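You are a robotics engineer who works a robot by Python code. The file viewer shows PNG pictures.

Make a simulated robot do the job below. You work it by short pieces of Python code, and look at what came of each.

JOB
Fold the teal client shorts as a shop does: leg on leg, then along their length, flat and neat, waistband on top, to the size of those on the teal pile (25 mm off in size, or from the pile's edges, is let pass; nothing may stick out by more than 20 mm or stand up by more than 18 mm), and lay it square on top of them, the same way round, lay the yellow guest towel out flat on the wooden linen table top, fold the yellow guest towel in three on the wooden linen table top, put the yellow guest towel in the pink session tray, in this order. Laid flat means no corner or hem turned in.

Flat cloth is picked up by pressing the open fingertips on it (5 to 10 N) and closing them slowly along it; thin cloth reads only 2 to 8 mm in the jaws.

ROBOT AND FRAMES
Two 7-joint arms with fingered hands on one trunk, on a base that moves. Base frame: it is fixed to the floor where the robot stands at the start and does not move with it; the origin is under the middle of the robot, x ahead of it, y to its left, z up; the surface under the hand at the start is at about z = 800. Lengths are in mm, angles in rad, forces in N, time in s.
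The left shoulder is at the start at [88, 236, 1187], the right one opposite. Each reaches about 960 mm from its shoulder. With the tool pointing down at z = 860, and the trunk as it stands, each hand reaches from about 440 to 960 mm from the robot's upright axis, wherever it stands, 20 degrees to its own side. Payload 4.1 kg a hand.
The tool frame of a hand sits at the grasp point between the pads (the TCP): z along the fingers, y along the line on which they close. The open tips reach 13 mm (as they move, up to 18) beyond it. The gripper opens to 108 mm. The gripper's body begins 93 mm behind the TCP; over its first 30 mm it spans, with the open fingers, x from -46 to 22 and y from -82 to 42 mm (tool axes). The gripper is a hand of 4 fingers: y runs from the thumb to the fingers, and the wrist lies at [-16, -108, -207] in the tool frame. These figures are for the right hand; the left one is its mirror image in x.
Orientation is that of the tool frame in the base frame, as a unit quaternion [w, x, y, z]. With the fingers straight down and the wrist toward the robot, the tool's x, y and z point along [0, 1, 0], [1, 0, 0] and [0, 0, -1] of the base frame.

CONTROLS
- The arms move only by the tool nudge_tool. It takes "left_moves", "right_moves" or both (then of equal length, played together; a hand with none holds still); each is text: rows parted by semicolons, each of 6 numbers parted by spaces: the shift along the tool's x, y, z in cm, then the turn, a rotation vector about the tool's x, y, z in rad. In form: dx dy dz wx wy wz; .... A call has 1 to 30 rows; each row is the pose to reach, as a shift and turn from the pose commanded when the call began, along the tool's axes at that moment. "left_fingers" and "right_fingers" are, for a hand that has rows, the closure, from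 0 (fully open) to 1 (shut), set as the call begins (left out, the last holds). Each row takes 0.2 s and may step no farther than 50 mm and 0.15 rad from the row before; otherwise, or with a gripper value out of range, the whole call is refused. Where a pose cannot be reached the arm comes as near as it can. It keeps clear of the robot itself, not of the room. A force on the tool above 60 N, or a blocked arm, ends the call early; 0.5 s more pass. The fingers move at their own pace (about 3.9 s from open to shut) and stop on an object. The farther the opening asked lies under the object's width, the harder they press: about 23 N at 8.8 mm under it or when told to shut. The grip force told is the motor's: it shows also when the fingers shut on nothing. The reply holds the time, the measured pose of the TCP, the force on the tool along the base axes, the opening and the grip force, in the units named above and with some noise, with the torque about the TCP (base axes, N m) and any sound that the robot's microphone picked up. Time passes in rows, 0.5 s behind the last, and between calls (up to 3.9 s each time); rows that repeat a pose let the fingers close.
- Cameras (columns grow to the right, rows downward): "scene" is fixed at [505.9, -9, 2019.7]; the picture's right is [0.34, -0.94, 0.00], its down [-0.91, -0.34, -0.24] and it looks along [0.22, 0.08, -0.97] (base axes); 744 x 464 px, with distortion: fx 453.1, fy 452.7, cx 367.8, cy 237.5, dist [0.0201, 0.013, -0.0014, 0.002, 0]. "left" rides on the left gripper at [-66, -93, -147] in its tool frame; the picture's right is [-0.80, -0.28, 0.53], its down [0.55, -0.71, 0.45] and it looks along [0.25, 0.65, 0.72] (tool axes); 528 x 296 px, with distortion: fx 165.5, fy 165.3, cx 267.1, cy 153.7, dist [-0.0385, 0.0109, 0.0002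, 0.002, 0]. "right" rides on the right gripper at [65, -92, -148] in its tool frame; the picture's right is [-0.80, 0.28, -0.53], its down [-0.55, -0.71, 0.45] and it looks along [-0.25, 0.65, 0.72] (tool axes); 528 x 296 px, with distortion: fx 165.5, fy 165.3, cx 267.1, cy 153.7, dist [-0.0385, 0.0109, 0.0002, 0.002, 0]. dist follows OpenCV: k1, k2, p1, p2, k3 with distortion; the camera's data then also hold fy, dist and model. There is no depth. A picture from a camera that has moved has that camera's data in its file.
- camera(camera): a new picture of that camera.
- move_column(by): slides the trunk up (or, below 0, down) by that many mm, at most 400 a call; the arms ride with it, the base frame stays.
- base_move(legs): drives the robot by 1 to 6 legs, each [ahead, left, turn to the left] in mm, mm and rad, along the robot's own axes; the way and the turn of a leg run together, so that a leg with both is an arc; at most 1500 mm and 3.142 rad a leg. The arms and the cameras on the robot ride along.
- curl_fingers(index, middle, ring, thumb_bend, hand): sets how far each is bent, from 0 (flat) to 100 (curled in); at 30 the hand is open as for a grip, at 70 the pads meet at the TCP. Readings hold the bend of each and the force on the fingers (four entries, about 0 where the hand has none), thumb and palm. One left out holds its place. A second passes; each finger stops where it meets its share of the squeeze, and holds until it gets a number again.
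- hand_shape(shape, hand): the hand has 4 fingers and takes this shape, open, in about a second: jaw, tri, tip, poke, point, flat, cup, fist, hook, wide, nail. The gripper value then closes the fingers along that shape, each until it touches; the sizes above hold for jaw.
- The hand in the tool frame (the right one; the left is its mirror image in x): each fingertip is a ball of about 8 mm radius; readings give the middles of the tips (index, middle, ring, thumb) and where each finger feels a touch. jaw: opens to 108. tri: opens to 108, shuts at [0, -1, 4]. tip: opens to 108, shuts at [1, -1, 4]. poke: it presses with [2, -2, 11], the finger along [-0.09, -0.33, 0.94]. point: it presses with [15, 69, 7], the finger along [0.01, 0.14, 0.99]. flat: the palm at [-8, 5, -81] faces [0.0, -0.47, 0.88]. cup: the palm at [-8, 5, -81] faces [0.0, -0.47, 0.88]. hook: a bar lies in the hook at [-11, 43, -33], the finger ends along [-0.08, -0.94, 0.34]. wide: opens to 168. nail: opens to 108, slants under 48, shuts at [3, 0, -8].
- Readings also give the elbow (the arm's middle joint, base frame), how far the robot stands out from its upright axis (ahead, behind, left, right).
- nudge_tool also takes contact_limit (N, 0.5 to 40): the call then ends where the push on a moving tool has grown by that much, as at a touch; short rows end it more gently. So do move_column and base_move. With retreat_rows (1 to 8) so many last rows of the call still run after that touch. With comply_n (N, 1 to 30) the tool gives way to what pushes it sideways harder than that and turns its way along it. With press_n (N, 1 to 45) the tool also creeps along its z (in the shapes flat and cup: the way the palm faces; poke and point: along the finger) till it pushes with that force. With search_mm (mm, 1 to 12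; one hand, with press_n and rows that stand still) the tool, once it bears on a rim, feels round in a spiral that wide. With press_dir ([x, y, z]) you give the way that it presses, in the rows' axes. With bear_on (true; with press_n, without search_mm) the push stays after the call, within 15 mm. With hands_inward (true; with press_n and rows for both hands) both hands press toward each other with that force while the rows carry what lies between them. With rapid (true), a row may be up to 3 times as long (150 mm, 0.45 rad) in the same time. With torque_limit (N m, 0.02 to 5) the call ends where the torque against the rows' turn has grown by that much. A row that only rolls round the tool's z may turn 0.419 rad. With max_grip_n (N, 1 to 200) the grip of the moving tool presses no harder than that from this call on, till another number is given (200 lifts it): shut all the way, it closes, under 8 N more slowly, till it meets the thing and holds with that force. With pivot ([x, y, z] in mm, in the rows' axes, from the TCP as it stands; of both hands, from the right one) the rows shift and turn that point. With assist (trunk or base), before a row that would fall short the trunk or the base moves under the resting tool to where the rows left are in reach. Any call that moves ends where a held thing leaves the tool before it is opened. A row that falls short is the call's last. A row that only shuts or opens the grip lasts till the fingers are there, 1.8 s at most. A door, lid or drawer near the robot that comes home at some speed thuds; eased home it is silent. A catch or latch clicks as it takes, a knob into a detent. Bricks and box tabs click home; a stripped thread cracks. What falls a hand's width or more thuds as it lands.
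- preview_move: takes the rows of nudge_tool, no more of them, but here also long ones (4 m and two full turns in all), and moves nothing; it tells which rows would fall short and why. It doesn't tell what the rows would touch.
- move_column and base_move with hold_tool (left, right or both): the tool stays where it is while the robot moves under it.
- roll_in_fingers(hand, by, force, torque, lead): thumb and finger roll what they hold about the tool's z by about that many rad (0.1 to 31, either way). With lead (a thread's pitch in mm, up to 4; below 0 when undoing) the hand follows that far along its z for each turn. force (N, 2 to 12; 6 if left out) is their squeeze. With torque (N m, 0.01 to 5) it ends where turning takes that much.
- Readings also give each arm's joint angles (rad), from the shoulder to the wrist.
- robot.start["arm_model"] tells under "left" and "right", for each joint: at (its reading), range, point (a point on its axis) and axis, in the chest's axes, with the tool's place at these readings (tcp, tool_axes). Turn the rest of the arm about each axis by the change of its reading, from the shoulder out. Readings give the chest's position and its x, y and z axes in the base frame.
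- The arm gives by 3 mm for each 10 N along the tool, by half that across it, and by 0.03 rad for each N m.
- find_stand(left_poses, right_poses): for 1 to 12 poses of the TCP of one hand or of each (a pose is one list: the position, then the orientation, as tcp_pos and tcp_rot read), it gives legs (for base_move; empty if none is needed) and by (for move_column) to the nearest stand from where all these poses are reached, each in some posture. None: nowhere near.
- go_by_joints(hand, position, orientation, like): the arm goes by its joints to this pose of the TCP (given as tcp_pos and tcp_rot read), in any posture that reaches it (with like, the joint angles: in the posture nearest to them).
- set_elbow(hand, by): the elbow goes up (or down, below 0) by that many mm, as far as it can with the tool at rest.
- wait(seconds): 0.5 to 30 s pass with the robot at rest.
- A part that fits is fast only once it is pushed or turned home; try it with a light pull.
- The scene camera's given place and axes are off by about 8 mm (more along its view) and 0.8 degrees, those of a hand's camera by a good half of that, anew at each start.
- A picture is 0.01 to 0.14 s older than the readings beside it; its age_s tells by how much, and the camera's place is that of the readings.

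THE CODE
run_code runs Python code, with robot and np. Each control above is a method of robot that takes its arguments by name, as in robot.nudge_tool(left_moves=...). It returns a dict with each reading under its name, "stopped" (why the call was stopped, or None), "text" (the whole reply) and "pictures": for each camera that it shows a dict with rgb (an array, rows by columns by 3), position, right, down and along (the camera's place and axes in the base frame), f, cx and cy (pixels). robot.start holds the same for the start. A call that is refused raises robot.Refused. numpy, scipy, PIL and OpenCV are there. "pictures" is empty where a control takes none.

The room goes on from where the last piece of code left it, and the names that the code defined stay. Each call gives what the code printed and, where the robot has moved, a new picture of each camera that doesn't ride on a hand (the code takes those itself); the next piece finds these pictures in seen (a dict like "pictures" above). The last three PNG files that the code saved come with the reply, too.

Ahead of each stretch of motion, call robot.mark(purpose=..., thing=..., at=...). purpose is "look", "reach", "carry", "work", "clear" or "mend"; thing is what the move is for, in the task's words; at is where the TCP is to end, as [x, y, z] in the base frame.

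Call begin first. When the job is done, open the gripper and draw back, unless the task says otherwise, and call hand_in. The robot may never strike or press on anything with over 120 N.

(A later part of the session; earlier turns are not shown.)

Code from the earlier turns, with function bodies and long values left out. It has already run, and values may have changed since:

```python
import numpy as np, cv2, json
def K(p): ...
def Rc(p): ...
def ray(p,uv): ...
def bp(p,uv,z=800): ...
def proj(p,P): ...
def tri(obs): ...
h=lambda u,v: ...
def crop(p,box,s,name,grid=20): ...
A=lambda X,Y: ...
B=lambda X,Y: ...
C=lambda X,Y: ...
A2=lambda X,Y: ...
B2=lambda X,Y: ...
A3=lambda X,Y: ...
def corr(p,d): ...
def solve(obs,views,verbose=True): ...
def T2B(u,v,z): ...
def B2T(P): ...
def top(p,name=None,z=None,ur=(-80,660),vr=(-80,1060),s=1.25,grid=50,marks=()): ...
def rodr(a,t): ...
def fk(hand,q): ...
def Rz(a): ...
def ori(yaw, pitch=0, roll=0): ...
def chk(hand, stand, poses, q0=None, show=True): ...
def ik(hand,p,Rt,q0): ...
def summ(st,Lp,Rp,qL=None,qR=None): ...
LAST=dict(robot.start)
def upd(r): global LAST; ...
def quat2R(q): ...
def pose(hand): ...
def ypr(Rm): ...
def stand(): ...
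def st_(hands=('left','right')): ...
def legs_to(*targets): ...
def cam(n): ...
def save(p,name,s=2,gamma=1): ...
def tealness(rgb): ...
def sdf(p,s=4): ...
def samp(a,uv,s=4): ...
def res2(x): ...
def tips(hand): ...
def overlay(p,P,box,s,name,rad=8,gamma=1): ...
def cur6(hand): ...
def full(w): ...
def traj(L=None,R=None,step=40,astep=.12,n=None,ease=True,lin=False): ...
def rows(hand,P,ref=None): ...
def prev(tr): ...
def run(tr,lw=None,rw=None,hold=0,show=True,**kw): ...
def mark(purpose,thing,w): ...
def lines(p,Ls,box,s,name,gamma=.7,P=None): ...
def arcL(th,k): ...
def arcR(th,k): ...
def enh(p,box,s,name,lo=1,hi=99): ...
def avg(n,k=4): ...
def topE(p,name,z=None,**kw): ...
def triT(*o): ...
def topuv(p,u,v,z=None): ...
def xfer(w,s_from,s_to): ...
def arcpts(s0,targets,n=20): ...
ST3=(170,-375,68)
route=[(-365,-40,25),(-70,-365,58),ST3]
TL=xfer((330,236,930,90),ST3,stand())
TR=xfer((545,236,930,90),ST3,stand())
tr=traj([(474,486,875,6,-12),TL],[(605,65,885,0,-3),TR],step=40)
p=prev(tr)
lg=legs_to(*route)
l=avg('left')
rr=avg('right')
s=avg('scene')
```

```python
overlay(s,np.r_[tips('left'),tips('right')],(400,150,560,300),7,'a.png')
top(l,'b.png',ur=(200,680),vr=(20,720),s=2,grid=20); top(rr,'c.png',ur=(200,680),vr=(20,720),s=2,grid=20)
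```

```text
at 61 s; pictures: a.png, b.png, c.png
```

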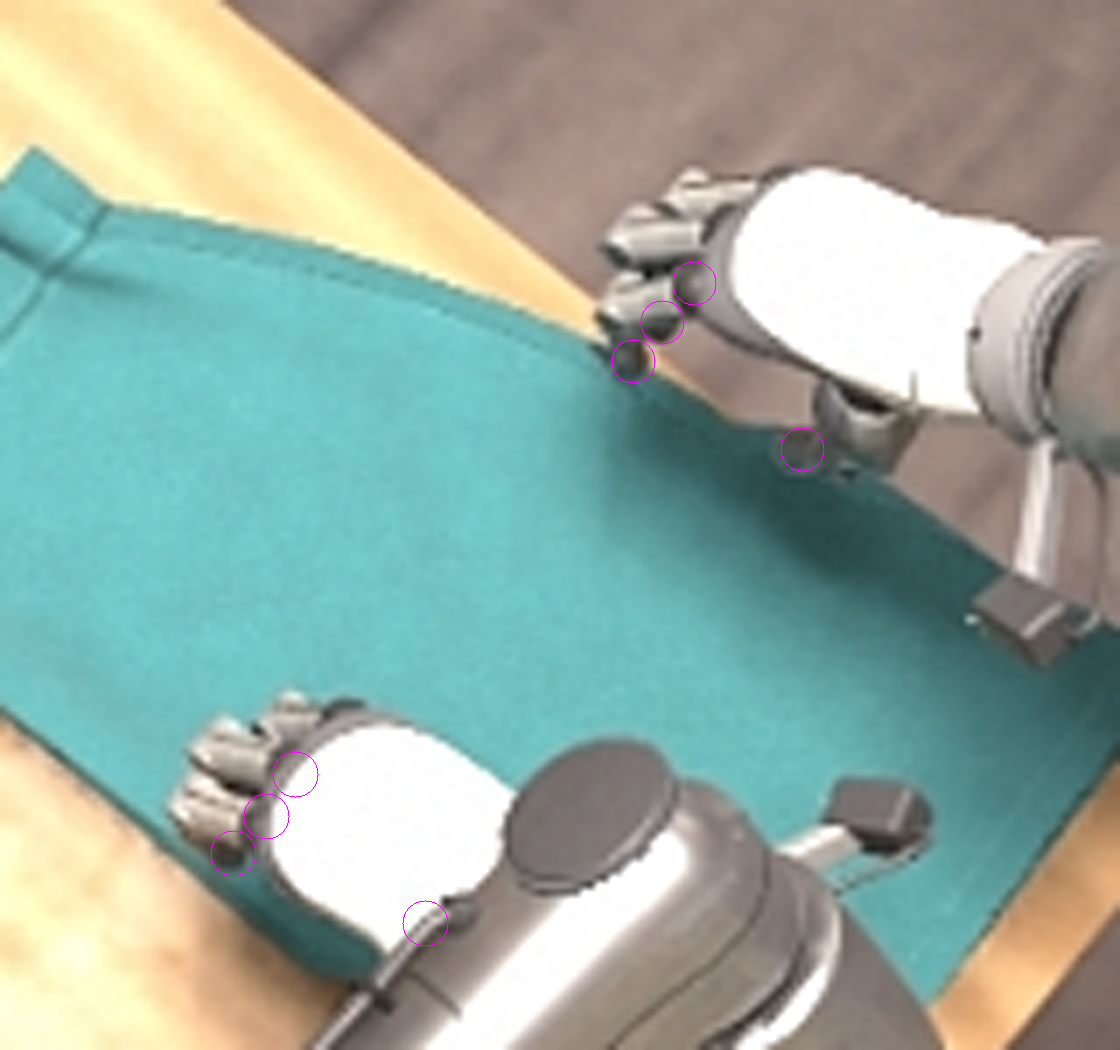

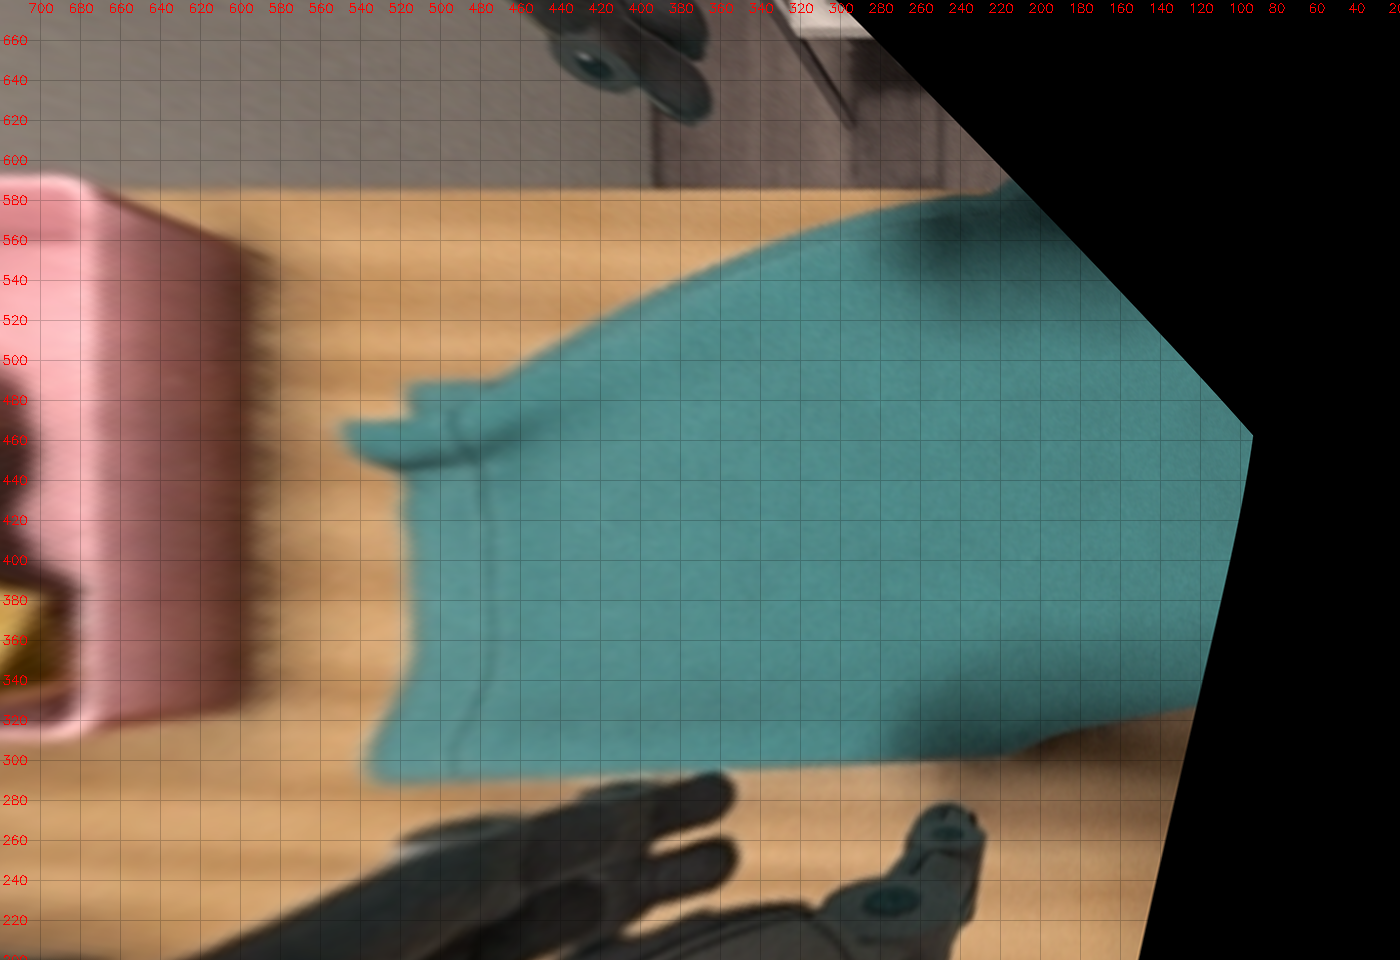

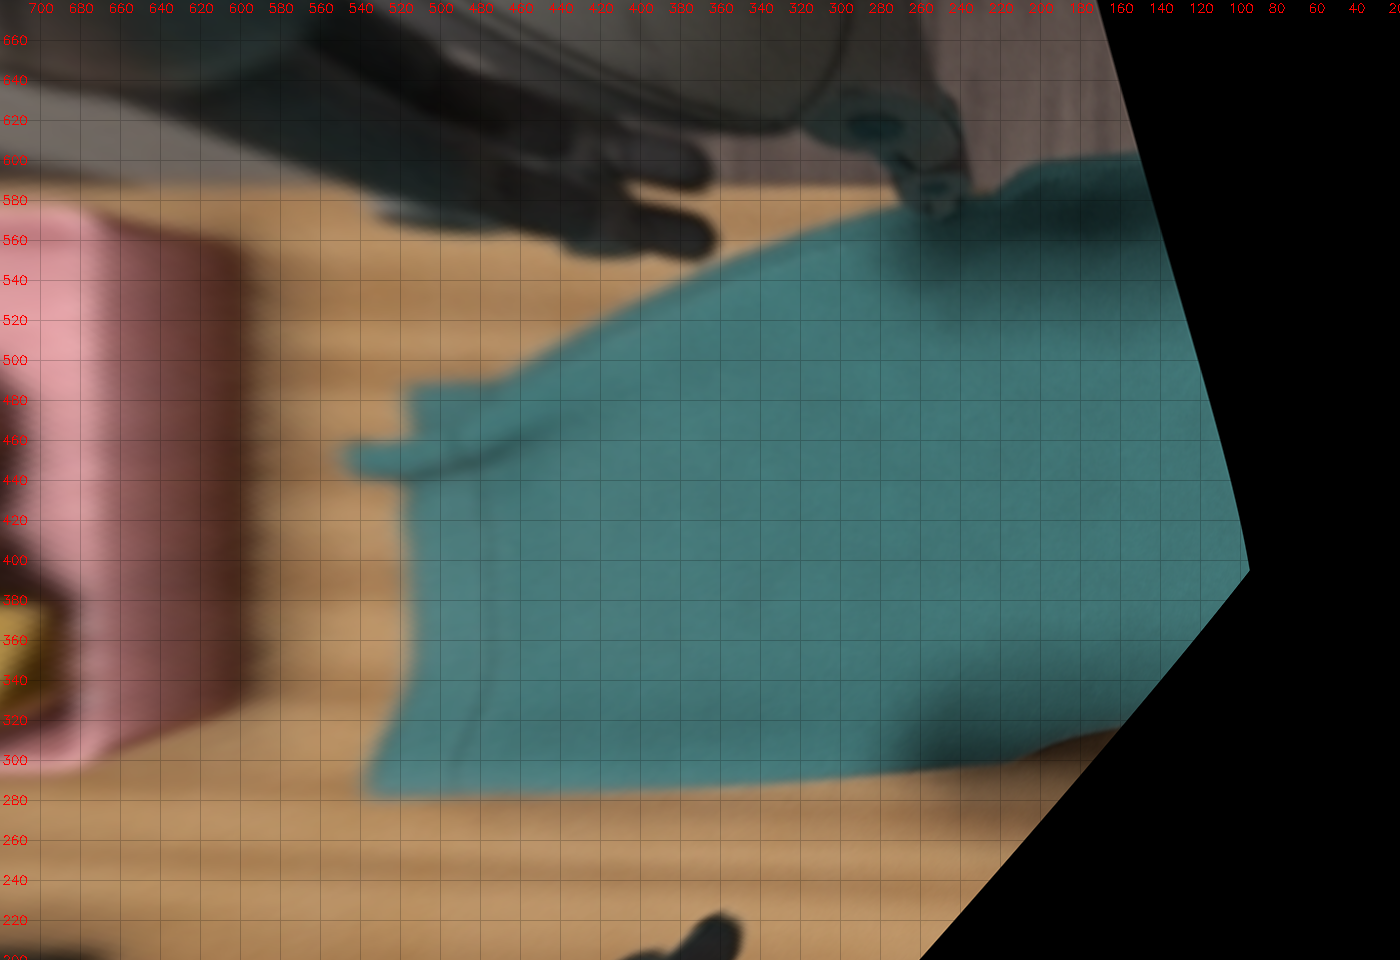

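```python
mark('reach','teal client shorts',(545,239.5,816))
r=run(traj([(333,232,821,92,1.5)],[(545,239.5,821,92,1.5)],step=30))
z4=';'.join(['0 0 0 0 0 0']*4)
r=upd(robot.nudge_tool(left_moves=z4,right_moves=z4,press_n=8)); st_()
print(B2T(tips('left')).round(1),B2T(tips('right')).round(1))
zz=';'.join(['0 0 0 0 0 0']*10)
r=upd(robot.nudge_tool(left_moves=zz,right_moves=zz,left_fingers=1.0,right_fingers=1.0,press_n=8)); st_()
print(B2T(tips('left')).round(1),B2T(tips('right')).round(1))
l=avg('left'); rr=avg('right'); s=avg('scene')
save(l,'a.png',gamma=.7); save(rr,'b.png',gamma=.7); top(s,'c.png',ur=(200,680),vr=(-80,620),s=2,grid=20)
```

```text
t 62.5 stand [ 179.7 -381.    69.5 1177.9]
  left [333.1 232.  820.8] ypr [92.1  1.4  0.1] F [1.1 2.  0.4] w 49.0 g 0.1 ff [0.0, 0.0, 0.0, 0.1, 0.0, 0.1] q [ 1.13  0.6  -1.17  1.7  -2.55  1.64 -1.5 ]
  right [545.8 239.2 820.6] ypr [91.9  1.4 -0. ] F [ 1.1 -1.   0.8] w 51.1 g 0.0 ff [0.0, 0.1, 0.1, 0.1, 0.1, 0.0] q [ 0.87  0.72 -0.77  1.45 -2.28  1.04 -2.77]
t 63.8 stand [ 179.8 -381.    69.5 1178. ]
  left [333.4 231.7 816.1] ypr [92.   1.5  0.1] F [0.3 1.5 7.4] w 49.0 g 0.2 ff [0.1, 0.0, 0.0, 0.1, 0.1, 0.0] q [ 1.13  0.6  -1.17  1.69 -2.56  1.62 -1.5 ]
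  right [545.5 239.5 815.9] ypr [91.9  1.3 -0.1] F [ 2.7 -0.8  7.4] w 50.8 g 0.1 ff [0.0, 0.1, 0.0, 0.0, 0.1, 0.0] q [ 0.87  0.71 -0.78  1.44 -2.28  1.03 -2.78]
[[340.4 265.3 812.4]
 [321.6 264.4 813.8]
 [305.1 263.3 817.4]
 [331.4 199.8 812.9]] [[536.  271.1 812.2]
 [554.2 272.6 812.3]
 [571.6 273.2 816.9]
 [548.6 205.8 812.2]]
t 68.9 stand [ 179.7 -381.    69.5 1177.9]
  left [333.  231.6 817.4] ypr [92.1  1.5  0. ] F [0.4 0.3 8.3] w 0.0 g 22.8 ff [0.0, 0.1, 0.0, 0.0, 0.0, 0.0] q [ 1.13  0.6  -1.17  1.69 -2.55  1.62 -1.5 ]
  right [543.7 239.9 817.4] ypr [92.   1.6  0. ] F [-2.  -2.1  7.9] w 0.0 g 23.3 ff [0.0, 0.1, 0.0, 0.0, 0.0, 0.0] q [ 0.87  0.71 -0.78  1.44 -2.28  1.03 -2.78]
[[342.1 235.6 812.5]
 [323.9 234.4 813.3]
 [306.1 232.1 816.7]
 [333.8 216.3 812.2]] [[532.7 240.2 813.6]
 [555.3 244.3 813.6]
 [570.8 240.8 816.2]
 [545.1 221.6 813.6]]
at 69 s; pictures: scene, a.png, b.png, c.png
```

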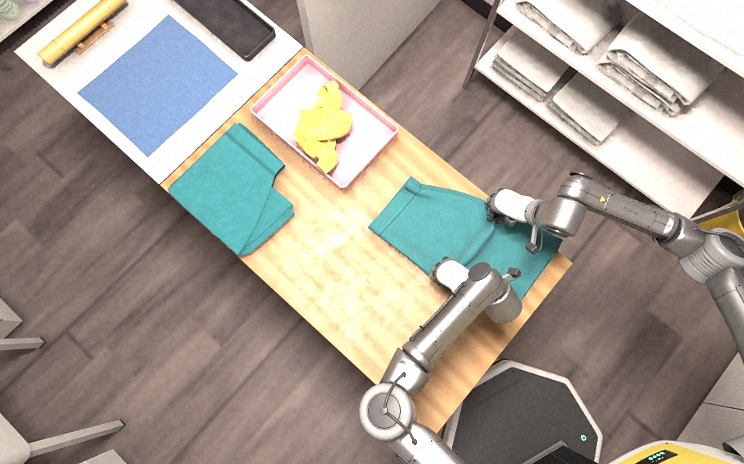

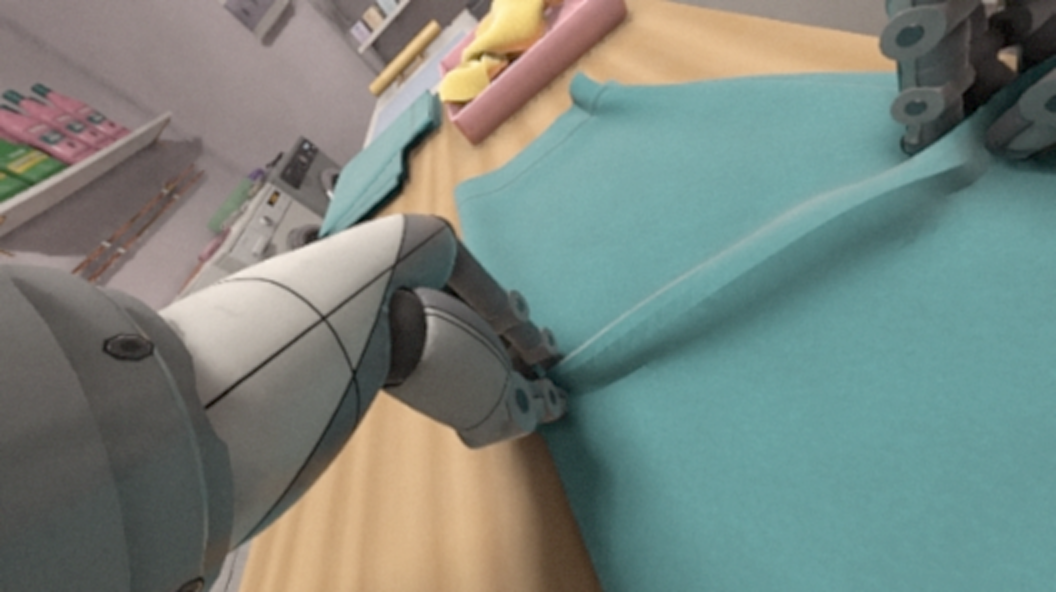

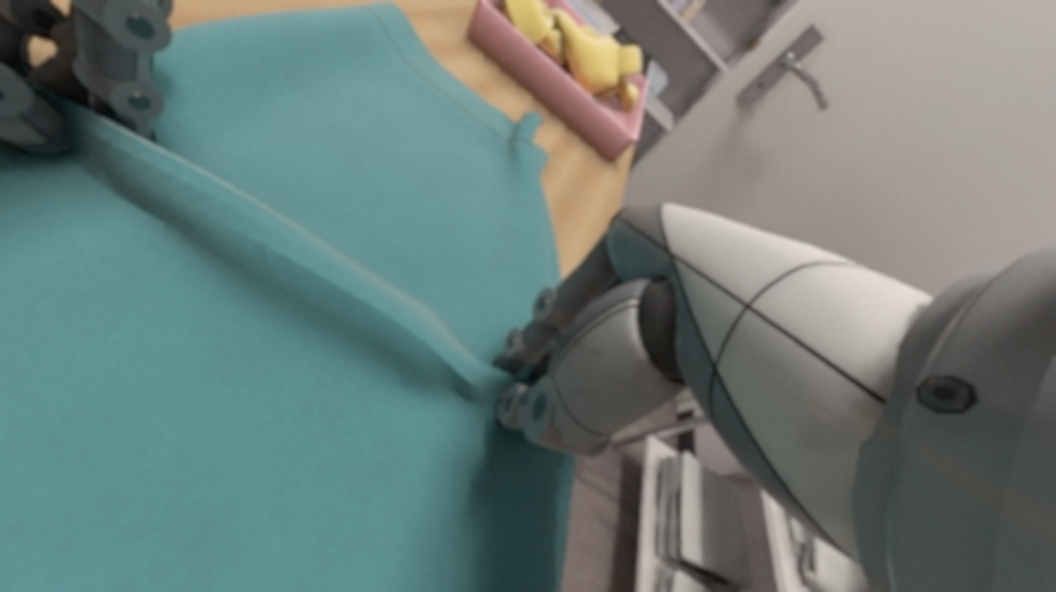

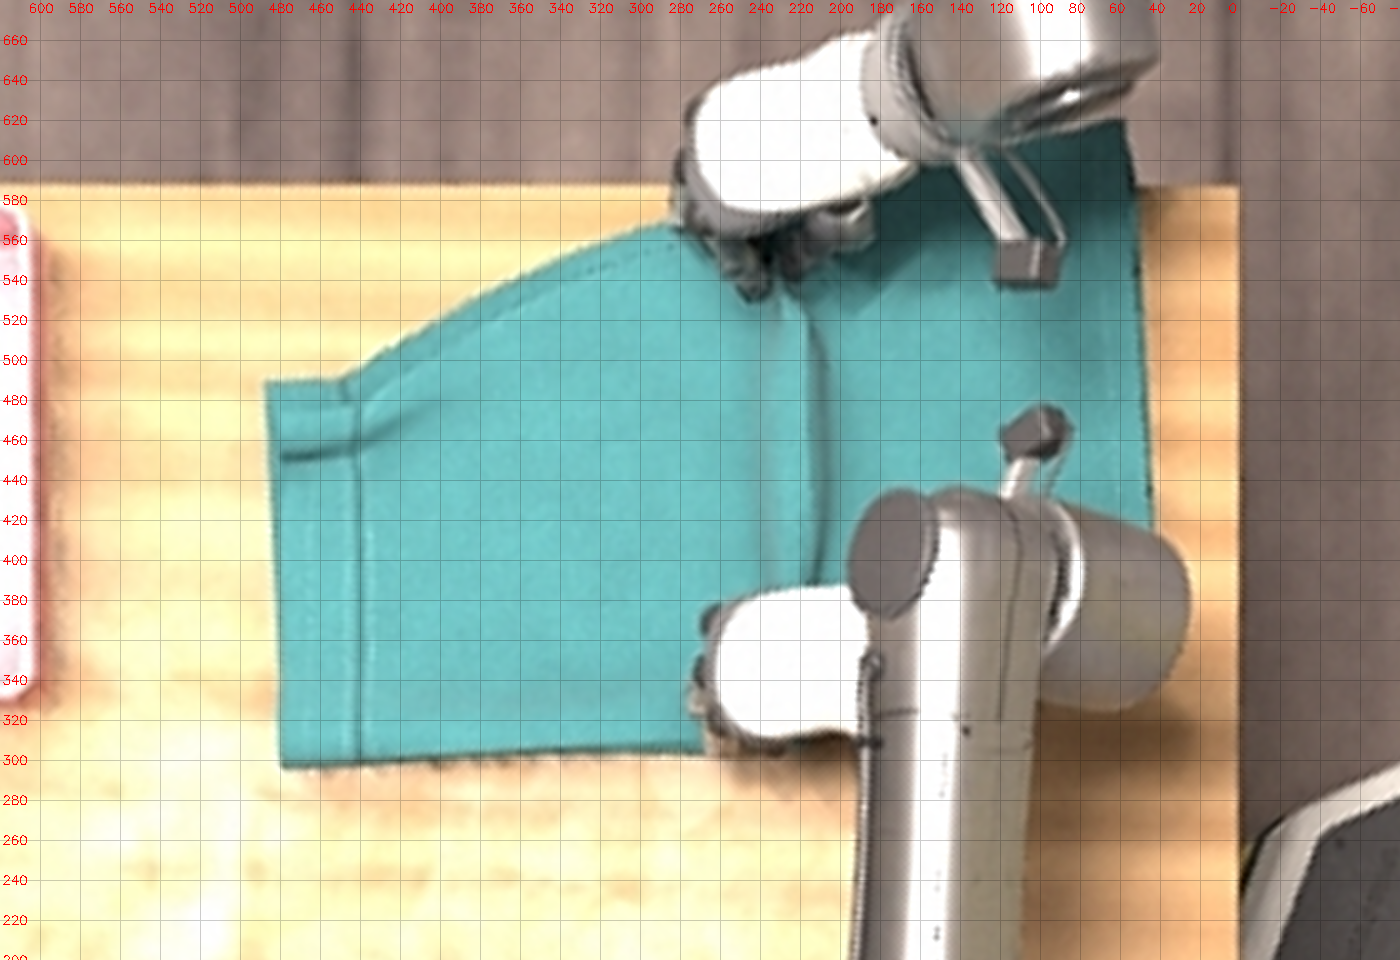

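```python
mark('carry','teal client shorts',(544,240,1120))
r=run(traj([(333,231.6,850,92,1),(333,231.6,930,92,0)],[(544,240,850,92,1),(544,240,930,92,0)],step=18))
l=avg('left'); rr=avg('right'); s=avg('scene')
save(l,'a.png',gamma=.7); save(rr,'b.png',gamma=.7); top(s,'c.png',ur=(200,680),vr=(-80,620),s=2,grid=20)
```

```text
t 71.0 stand [ 179.7 -381.    69.5 1177.5]
  left [333.3 232.6 926.1] ypr [91.8  0.2  0.2] F [ 1.4  2.9 -2. ] w 0.0 g 23.0 ff [0.0, 0.0, 0.1, 0.1, 0.0, 0.0] q [ 1.29  0.67 -1.09  1.76 -2.35  1.73 -1.55]
  right [544.9 240.1 924.9] ypr [91.9 -0.1 -0.1] F [ 1.1  0.2 -1.2] w 0.0 g 22.5 ff [0.0, 0.0, 0.1, 0.1, 0.0, 0.0] q [ 1.01  0.77 -0.73  1.51 -2.16  1.23 -2.76]
at 71 s; pictures: scene, a.png, b.png, c.png
```

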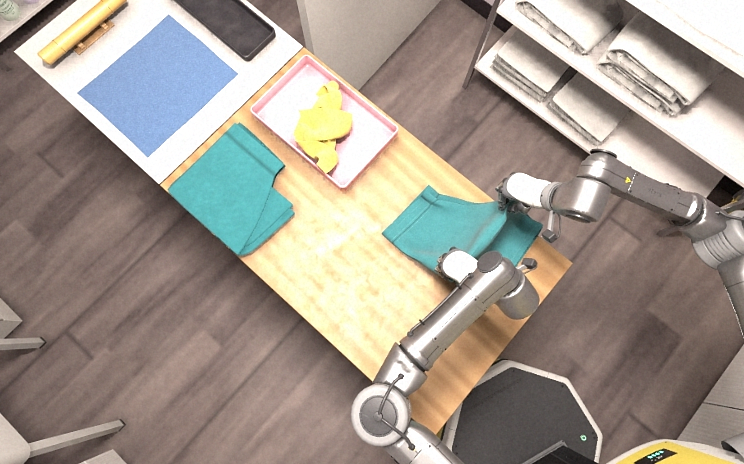

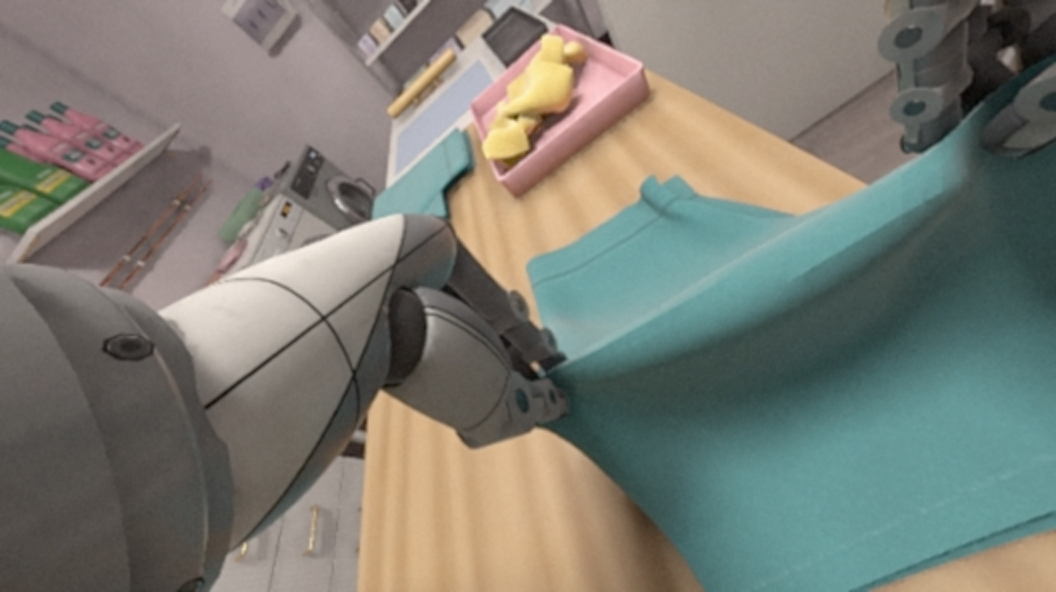

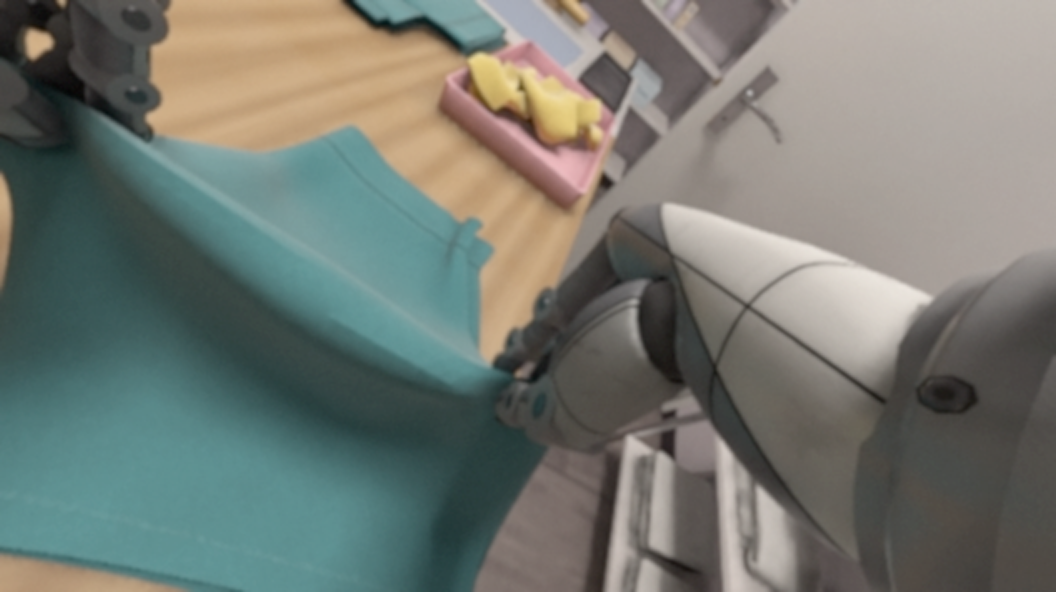

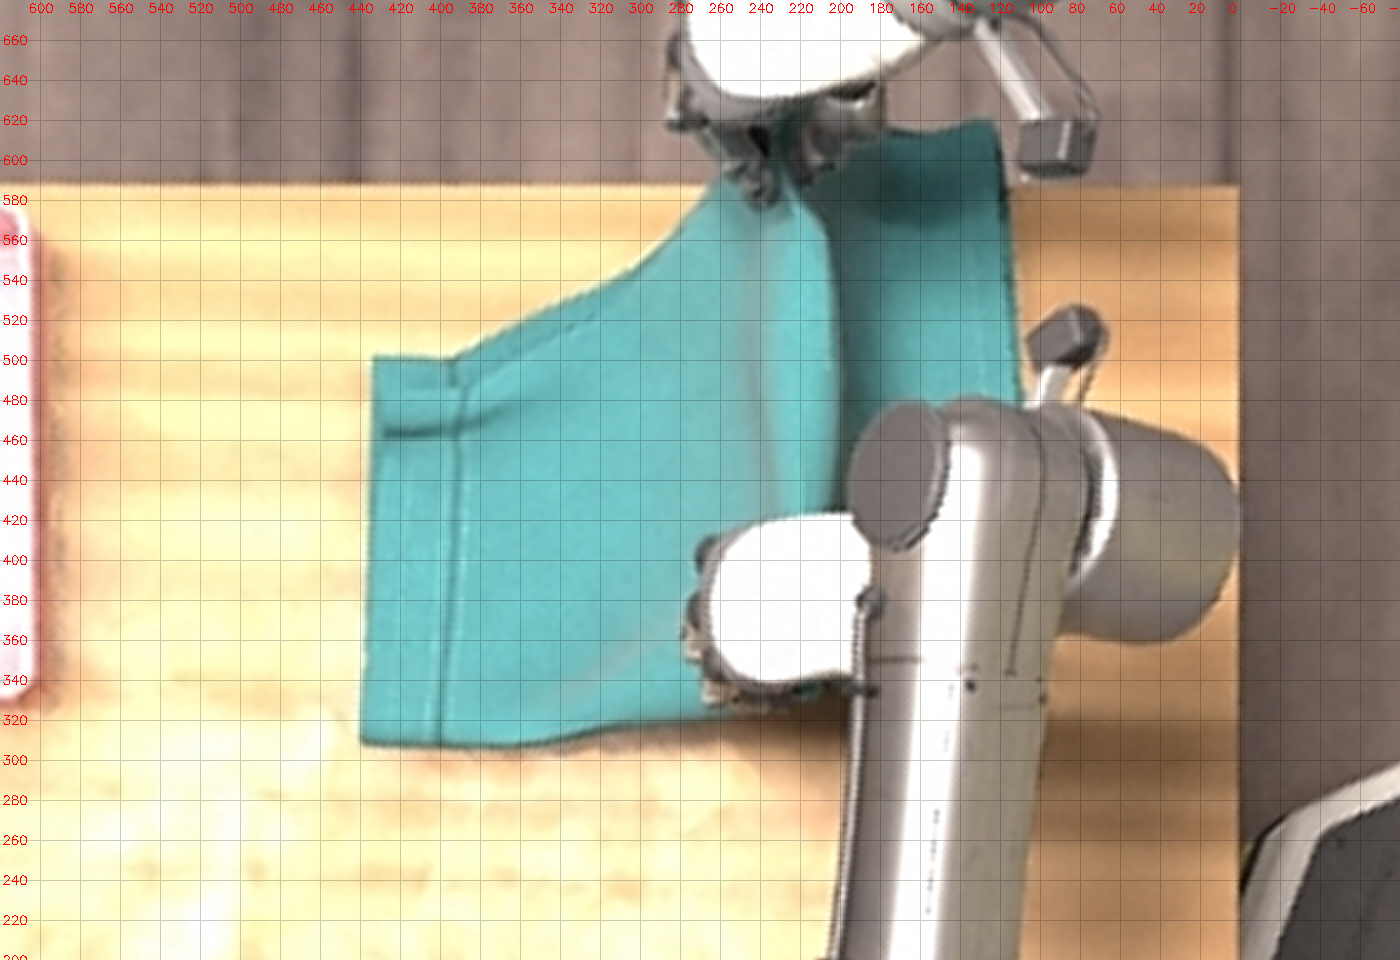

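```python
ST4=(-480,828,0)
CL=xfer((215,933.5,1135,0),ST4,stand()); CR=xfer((215,722.5,1135,0),ST4,stand()); print(CL.round(),CR.round())
def mixrigid(a,b,A,B,t):
    m=(1-t)*(a[:3]+b[:3])/2+t*(A[:3]+B[:3])/2; d0=a[:2]-b[:2]; d1=A[:2]-B[:2]
    a0=np.arctan2(d0[1],d0[0]); a1=np.arctan2(d1[1],d1[0]); da=(a1-a0+np.pi)%(2*np.pi)-np.pi
    d=((1-t)*np.linalg.norm(d0)+t*np.linalg.norm(d1))/2*np.array([np.cos(a0+t*da),np.sin(a0+t*da),0])
    return np.r_[m+d,(1-t)*a[3:]+t*A[3:]],np.r_[m-d,(1-t)*b[3:]+t*B[3:]]
a=full((333,231.6,1080,92,0)); b=full((544,240,1080,92,0)); m1,m2=mixrigid(a,b,CL,CR,.5); m1[2]=m2[2]=1122
tr=traj([a,m1,CL],[b,m2,CR],step=22); p=prev(tr)
if 'every row is in reach' in p['text']:
    mark('carry','teal client shorts',CR); r=run(tr)
    l=avg('left'); rr=avg('right'); s=avg('scene')
    save(l,'a.png',gamma=.7); save(rr,'b.png',gamma=.7)
    top(s,'c.png',z=0,ur=(-1200,300),vr=(-300,1600),s=.6,grid=100,marks=[[(0,0),(589,0),(589,998),(0,998)],[ST4[:2]+295*np.array([np.cos(t),np.sin(t)]) for t in np.linspace(0,6.28,30)]])
```

```text
[ 324.  307. 1135.   69.    0.    0.] [ 522.  233. 1135.   69.    0.    0.]
15 rows; every row is in reach
left fingertips at the last pose, as now bent (base frame): [[771.0, -79.0, 1130.0], [758.0, -66.0, 1131.0], [743.0, -57.0, 1134.0], [752.0, -87.0, 1131.0]]
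right fingertips at the last pose, as now bent (base frame): [[916.0, -208.0, 1131.0], [935.0, -220.0, 1130.0], [943.0, -233.0, 1134.0], [912.0, -230.0, 1132.0]]
t 75.5 stand [ 179.7 -381.    69.5 1178.1]
  left [ 323.   307.8 1134.1] ypr [69.7 -0.2 -0.1] F [-0.7  1.  -1.2] w 0.0 g 23.1 ff [0.1, 0.0, 0.1, 0.1, 0.1, 0.0] q [ 1.6   0.89 -1.06  1.5  -1.92  1.48 -2.19]
  right [ 522.5  233.3 1134.8] ypr [69.7 -0.1 -0. ] F [-1.1 -0.2 -0.3] w 0.0 g 23.4 ff [0.0, 0.0, 0.0, 0.0, 0.1, 0.0] q [ 1.41  0.78 -0.71  1.52 -2.14  1.69 -2.31]
at 78 s; pictures: scene, a.png, b.png, c.png
```

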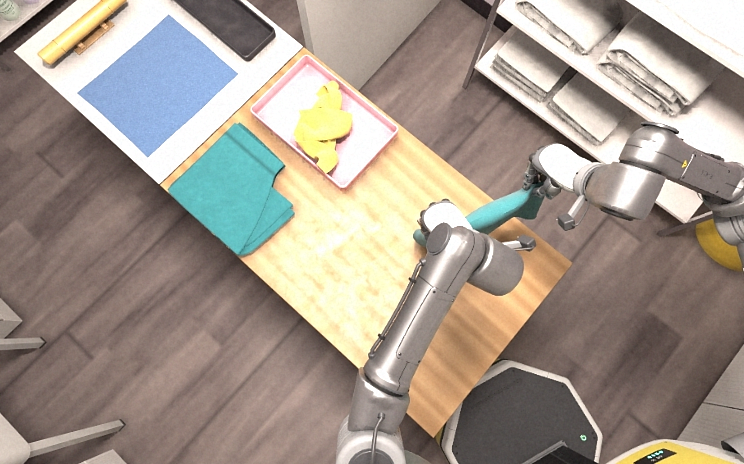

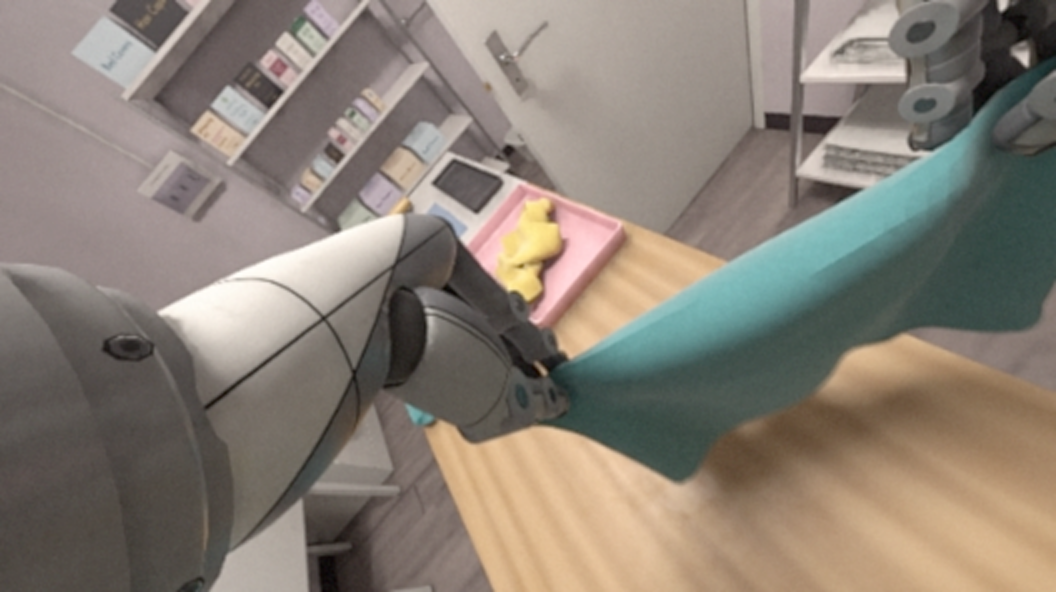

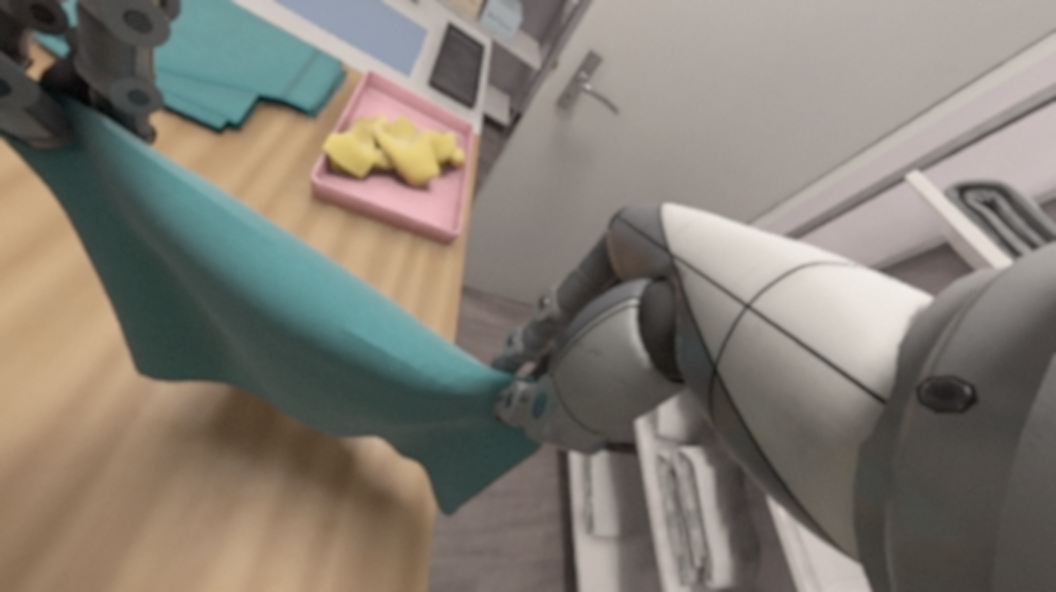

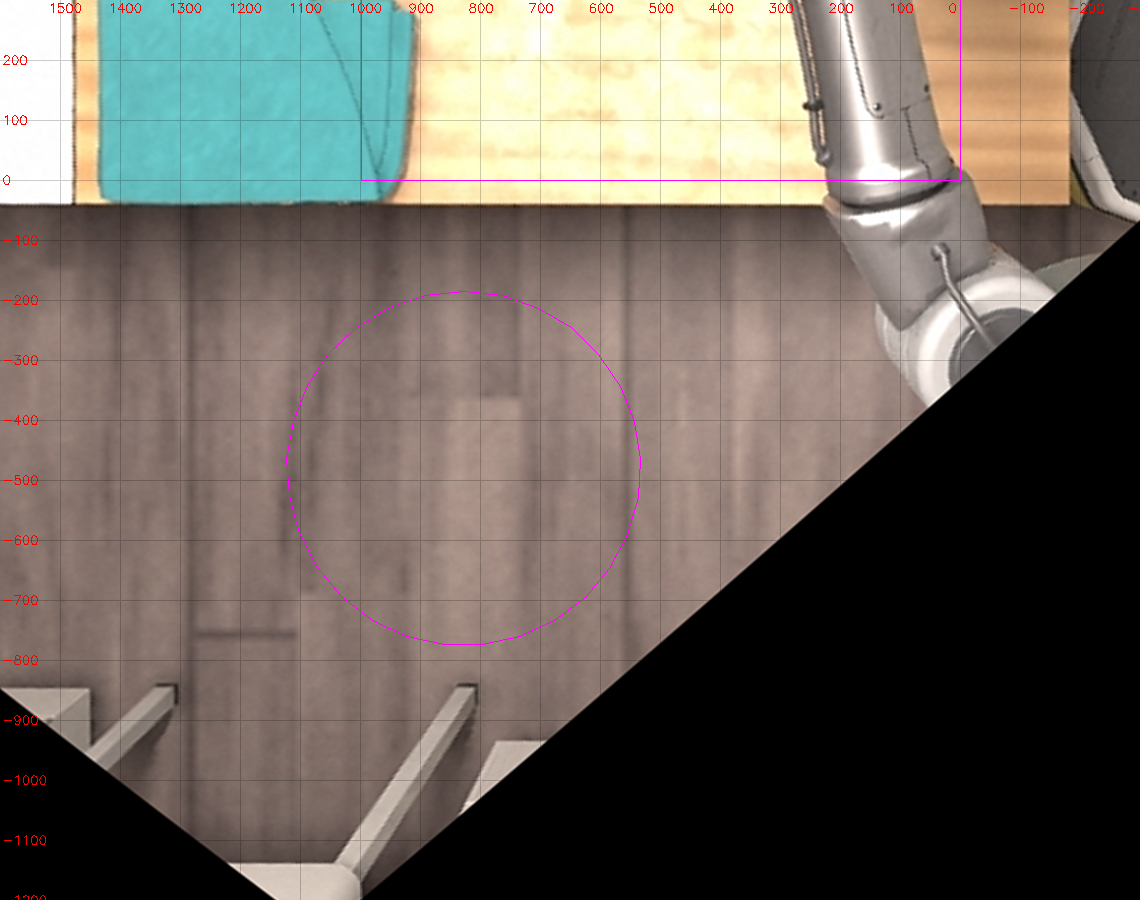

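```python
for st in [(-470,828,0,1177),(-490,828,0,1177),(-470,828,0,1100),(-470,828,0,1250),(-470,828,0,1020)]:
    for pt in (30,40): print(pt,end=' '); summ(st,[(270,933,1100,0,0),(130,933,950,0,pt/2),(20,933,842,0,pt),(-15,933,850,0,pt)],[(270,722,1100,0,0)],qL=np.array(LAST['left_joint angles']))
route=[(-90,-365,57),(-385,-10,22),(-475,828,0)]
P=arcpts(stand(),route); print(np.linalg.norm(P-[30,30],axis=1).min(),P[:,0].min(),legs_to(*route))
```

```text
30 (-470, 828, 0, 1177) L   0/0.00/m0.78/e1.3   0/0.00/m0.41/e2.1   0/0.00/m0.16/e2.3   0/0.00/m0.14/e2.4 | R   0/0.00/m0.77/e1.3
40 (-470, 828, 0, 1177) L   0/0.00/m0.78/e1.3   0/0.00/m0.30/e2.2   0/0.00/m0.06/e2.2   0/0.00/m0.04/e2.3 | R   0/0.00/m0.77/e1.3
30 (-490, 828, 0, 1177) L   0/0.00/m0.72/e1.2   0/0.00/m0.42/e2.0   0/0.00/m0.15/e2.3   0/0.00/m0.15/e2.3 | R   0/0.00/m0.71/e1.2
40 (-490, 828, 0, 1177) L   0/0.00/m0.72/e1.2   0/0.00/m0.30/e2.1   0/0.00/m0.06/e2.2   0/0.00/m0.05/e2.3 | R   0/0.00/m0.71/e1.2
30 (-470, 828, 0, 1100) L   0/0.00/m0.67/e1.2   0/0.00/m0.41/e2.1   0/0.00/m0.08/e2.4   1/0.01/m0.04/e2.5 | R   0/0.00/m0.67/e1.2
40 (-470, 828, 0, 1100) L   0/0.00/m0.67/e1.2   0/0.00/m0.35/e2.2   0/0.00/m0.13/e2.4   0/0.00/m0.07/e2.4 | R   0/0.00/m0.67/e1.2
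30 (-470, 828, 0, 1250) L   0/0.00/m0.87/e1.4   0/0.00/m0.25/e2.1   0/0.00/m0.10/e2.1   0/0.00/m0.08/e2.2 | R   0/0.00/m0.86/e1.4
40 (-470, 828, 0, 1250) L   0/0.00/m0.87/e1.4   0/0.00/m0.14/e2.1   1/0.01/m0.04/e2.1   5/0.05/m0.04/e2.1 | R   0/0.00/m0.86/e1.4
30 (-470, 828, 0, 1020) L   0/0.00/m0.55/e1.1   0/0.00/m0.46/e2.1   6/0.03/m0.04/e2.5  18/0.10/m0.04/e2.5 | R   0/0.00/m0.55/e1.1
40 (-470, 828, 0, 1020) L   0/0.00/m0.55/e1.1   0/0.00/m0.39/e2.1   3/0.01/m0.04/e2.5  14/0.08/m0.04/e2.5 | R   0/0.00/m0.55/e1.1
380.28551264081744 -482.90032349141205 [[-107.3, 248.5, -0.2182], [-1.9, 468.8, -0.6109], [72.0, 845.0, -0.384]]
at 78 s; pictures: none, as the robot has not moved
```

```python
mark('carry','teal client shorts',(220,722,1135))
r=upd(robot.base_move(legs=legs_to(*route))); st_()
l=avg('left'); rr=avg('right'); s=avg('scene')
save(l,'a.png',gamma=.7); save(rr,'b.png',gamma=.7); crop(s,(100,60,380,300),4,'c.png')
```

```text
t 87.1 stand [-501.1  819.9    1.3 1177.7]
  left [ 190.2  936.1 1134.5] ypr [ 1.2 -0.2 -0. ] F [ 2.2  2.1 -1.2] w 0.0 g 23.2 ff [0.0, 0.1, 0.0, 0.1, 0.0, 0.0] q [ 1.6   0.89 -1.06  1.5  -1.92  1.48 -2.2 ]
  right [ 194.1  723.  1134.5] ypr [ 1.1 -0.1 -0.1] F [-0.1  0.4 -1.4] w 0.0 g 23.6 ff [0.0, 0.1, 0.0, 0.1, 0.0, 0.0] q [ 1.4   0.78 -0.7   1.52 -2.15  1.7  -2.32]
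at 88 s; pictures: scene, a.png, b.png, c.png
```

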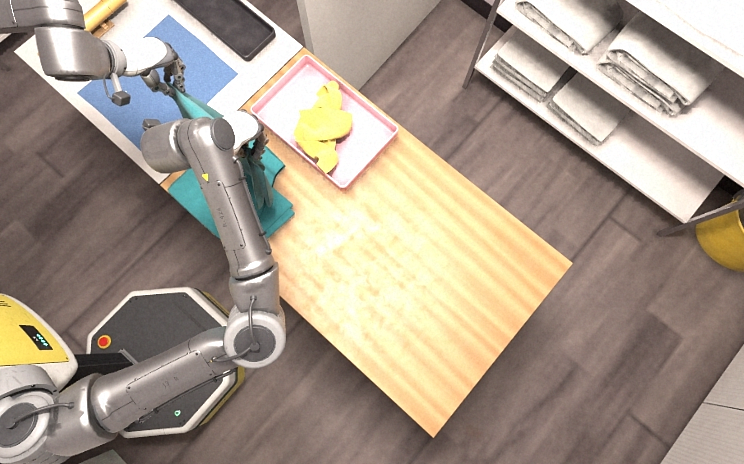

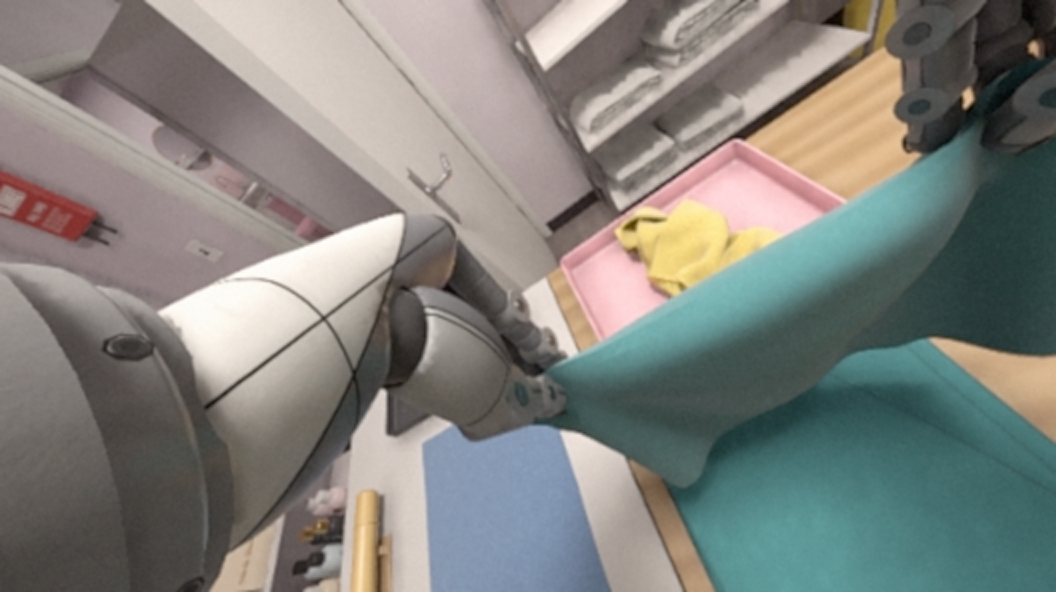

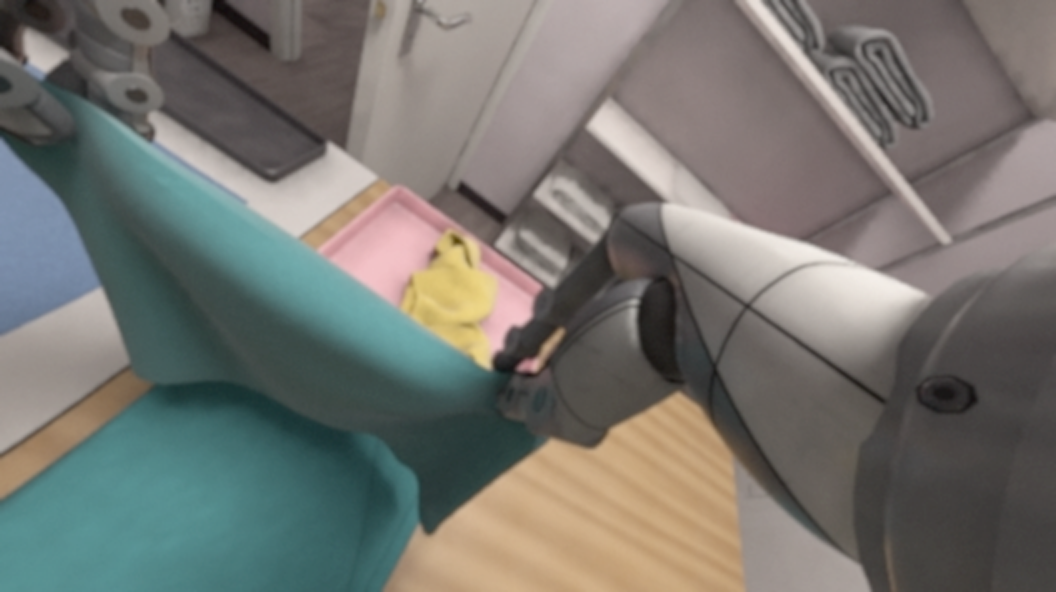

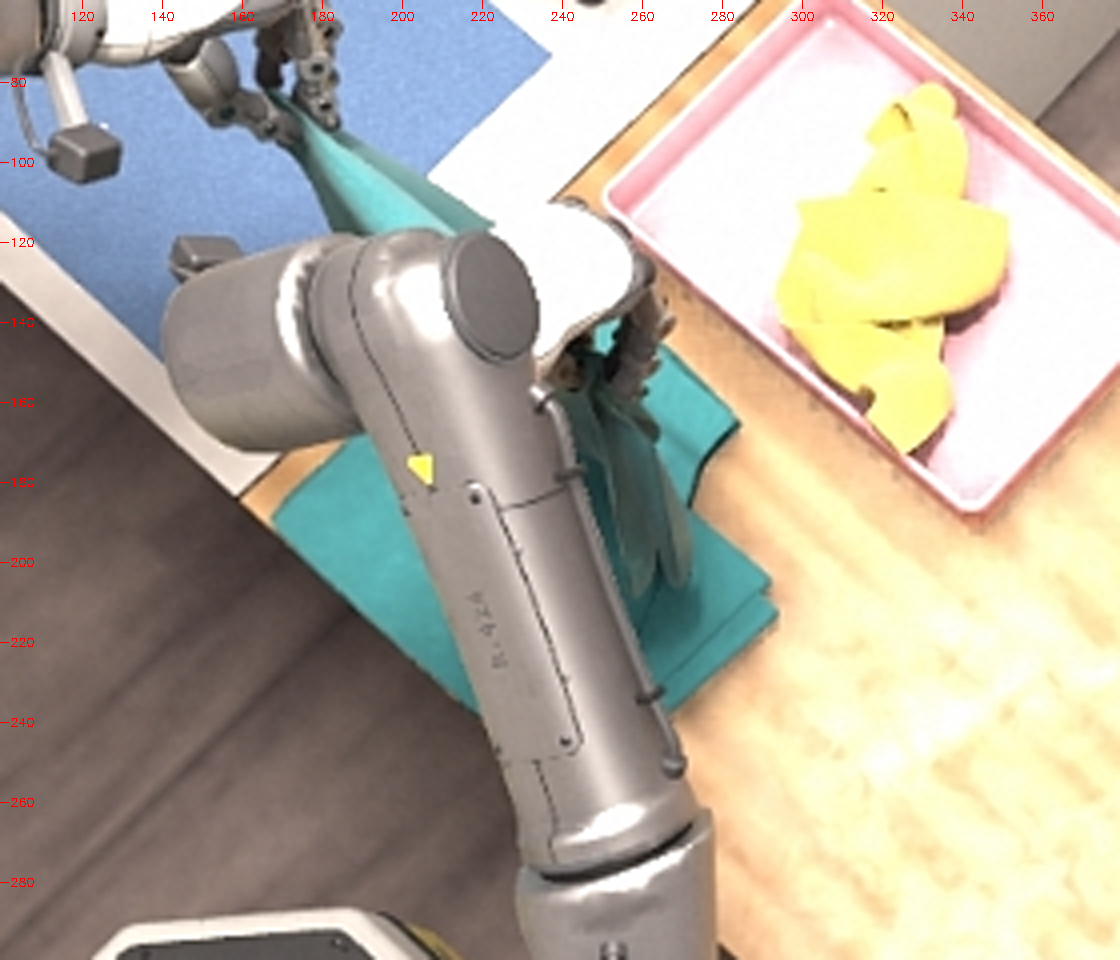

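```python
def both(pts,vl,vr,yl=0,yr=0): return [(u,vl,z,yl,p) for u,z,p in pts],[(u,vr,z,yr,p) for u,z,p in pts]
Lw,Rw=both([(270,1118,0),(294,1088,0),(242,1050,3),(165,985,10)],934,720.5)
tr=traj(Lw,Rw,step=17); p=prev(tr)
if 'every row is in reach' in p['text']:
    mark('carry','teal client shorts',(24,720.5,845)); r=run(tr)
    l=avg('left'); rr=avg('right'); s=avg('scene')
    save(l,'a.png',gamma=.7); save(rr,'b.png',gamma=.7); crop(s,(130,80,340,280),5,'c.png')
```

```text
21 rows; every row is in reach
left fingertips at the last pose, as now bent (base frame): [[834.0, 556.0, 981.0], [841.0, 571.0, 980.0], [844.0, 591.0, 984.0], [821.0, 571.0, 979.0]]
right fingertips at the last pose, as now bent (base frame): [[765.0, 376.0, 981.0], [756.0, 353.0, 981.0], [747.0, 342.0, 985.0], [746.0, 371.0, 979.0]]
t 92.4 stand [-501.1  819.9    1.3 1177.5]
  left [164.7 934.5 984.9] ypr [0.2 9.8 0.2] F [ 3.2 -0.3 -0.3] w 0.0 g 23.0 ff [0.0, 0.0, 0.1, 0.0, 0.0, 0.0] q [ 1.39  0.91 -1.18  1.84 -2.31  1.32 -1.86]
  right [164.7 720.4 985. ] ypr [ 0.3  9.9 -0.3] F [-1.  -0.4 -0.1] w 0.0 g 23.2 ff [0.0, 0.0, 0.0, 0.1, 0.0, 0.1] q [ 1.13  0.82 -0.82  1.87 -2.45  1.53 -2.05]
at 93 s; pictures: scene, a.png, b.png, c.png
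```

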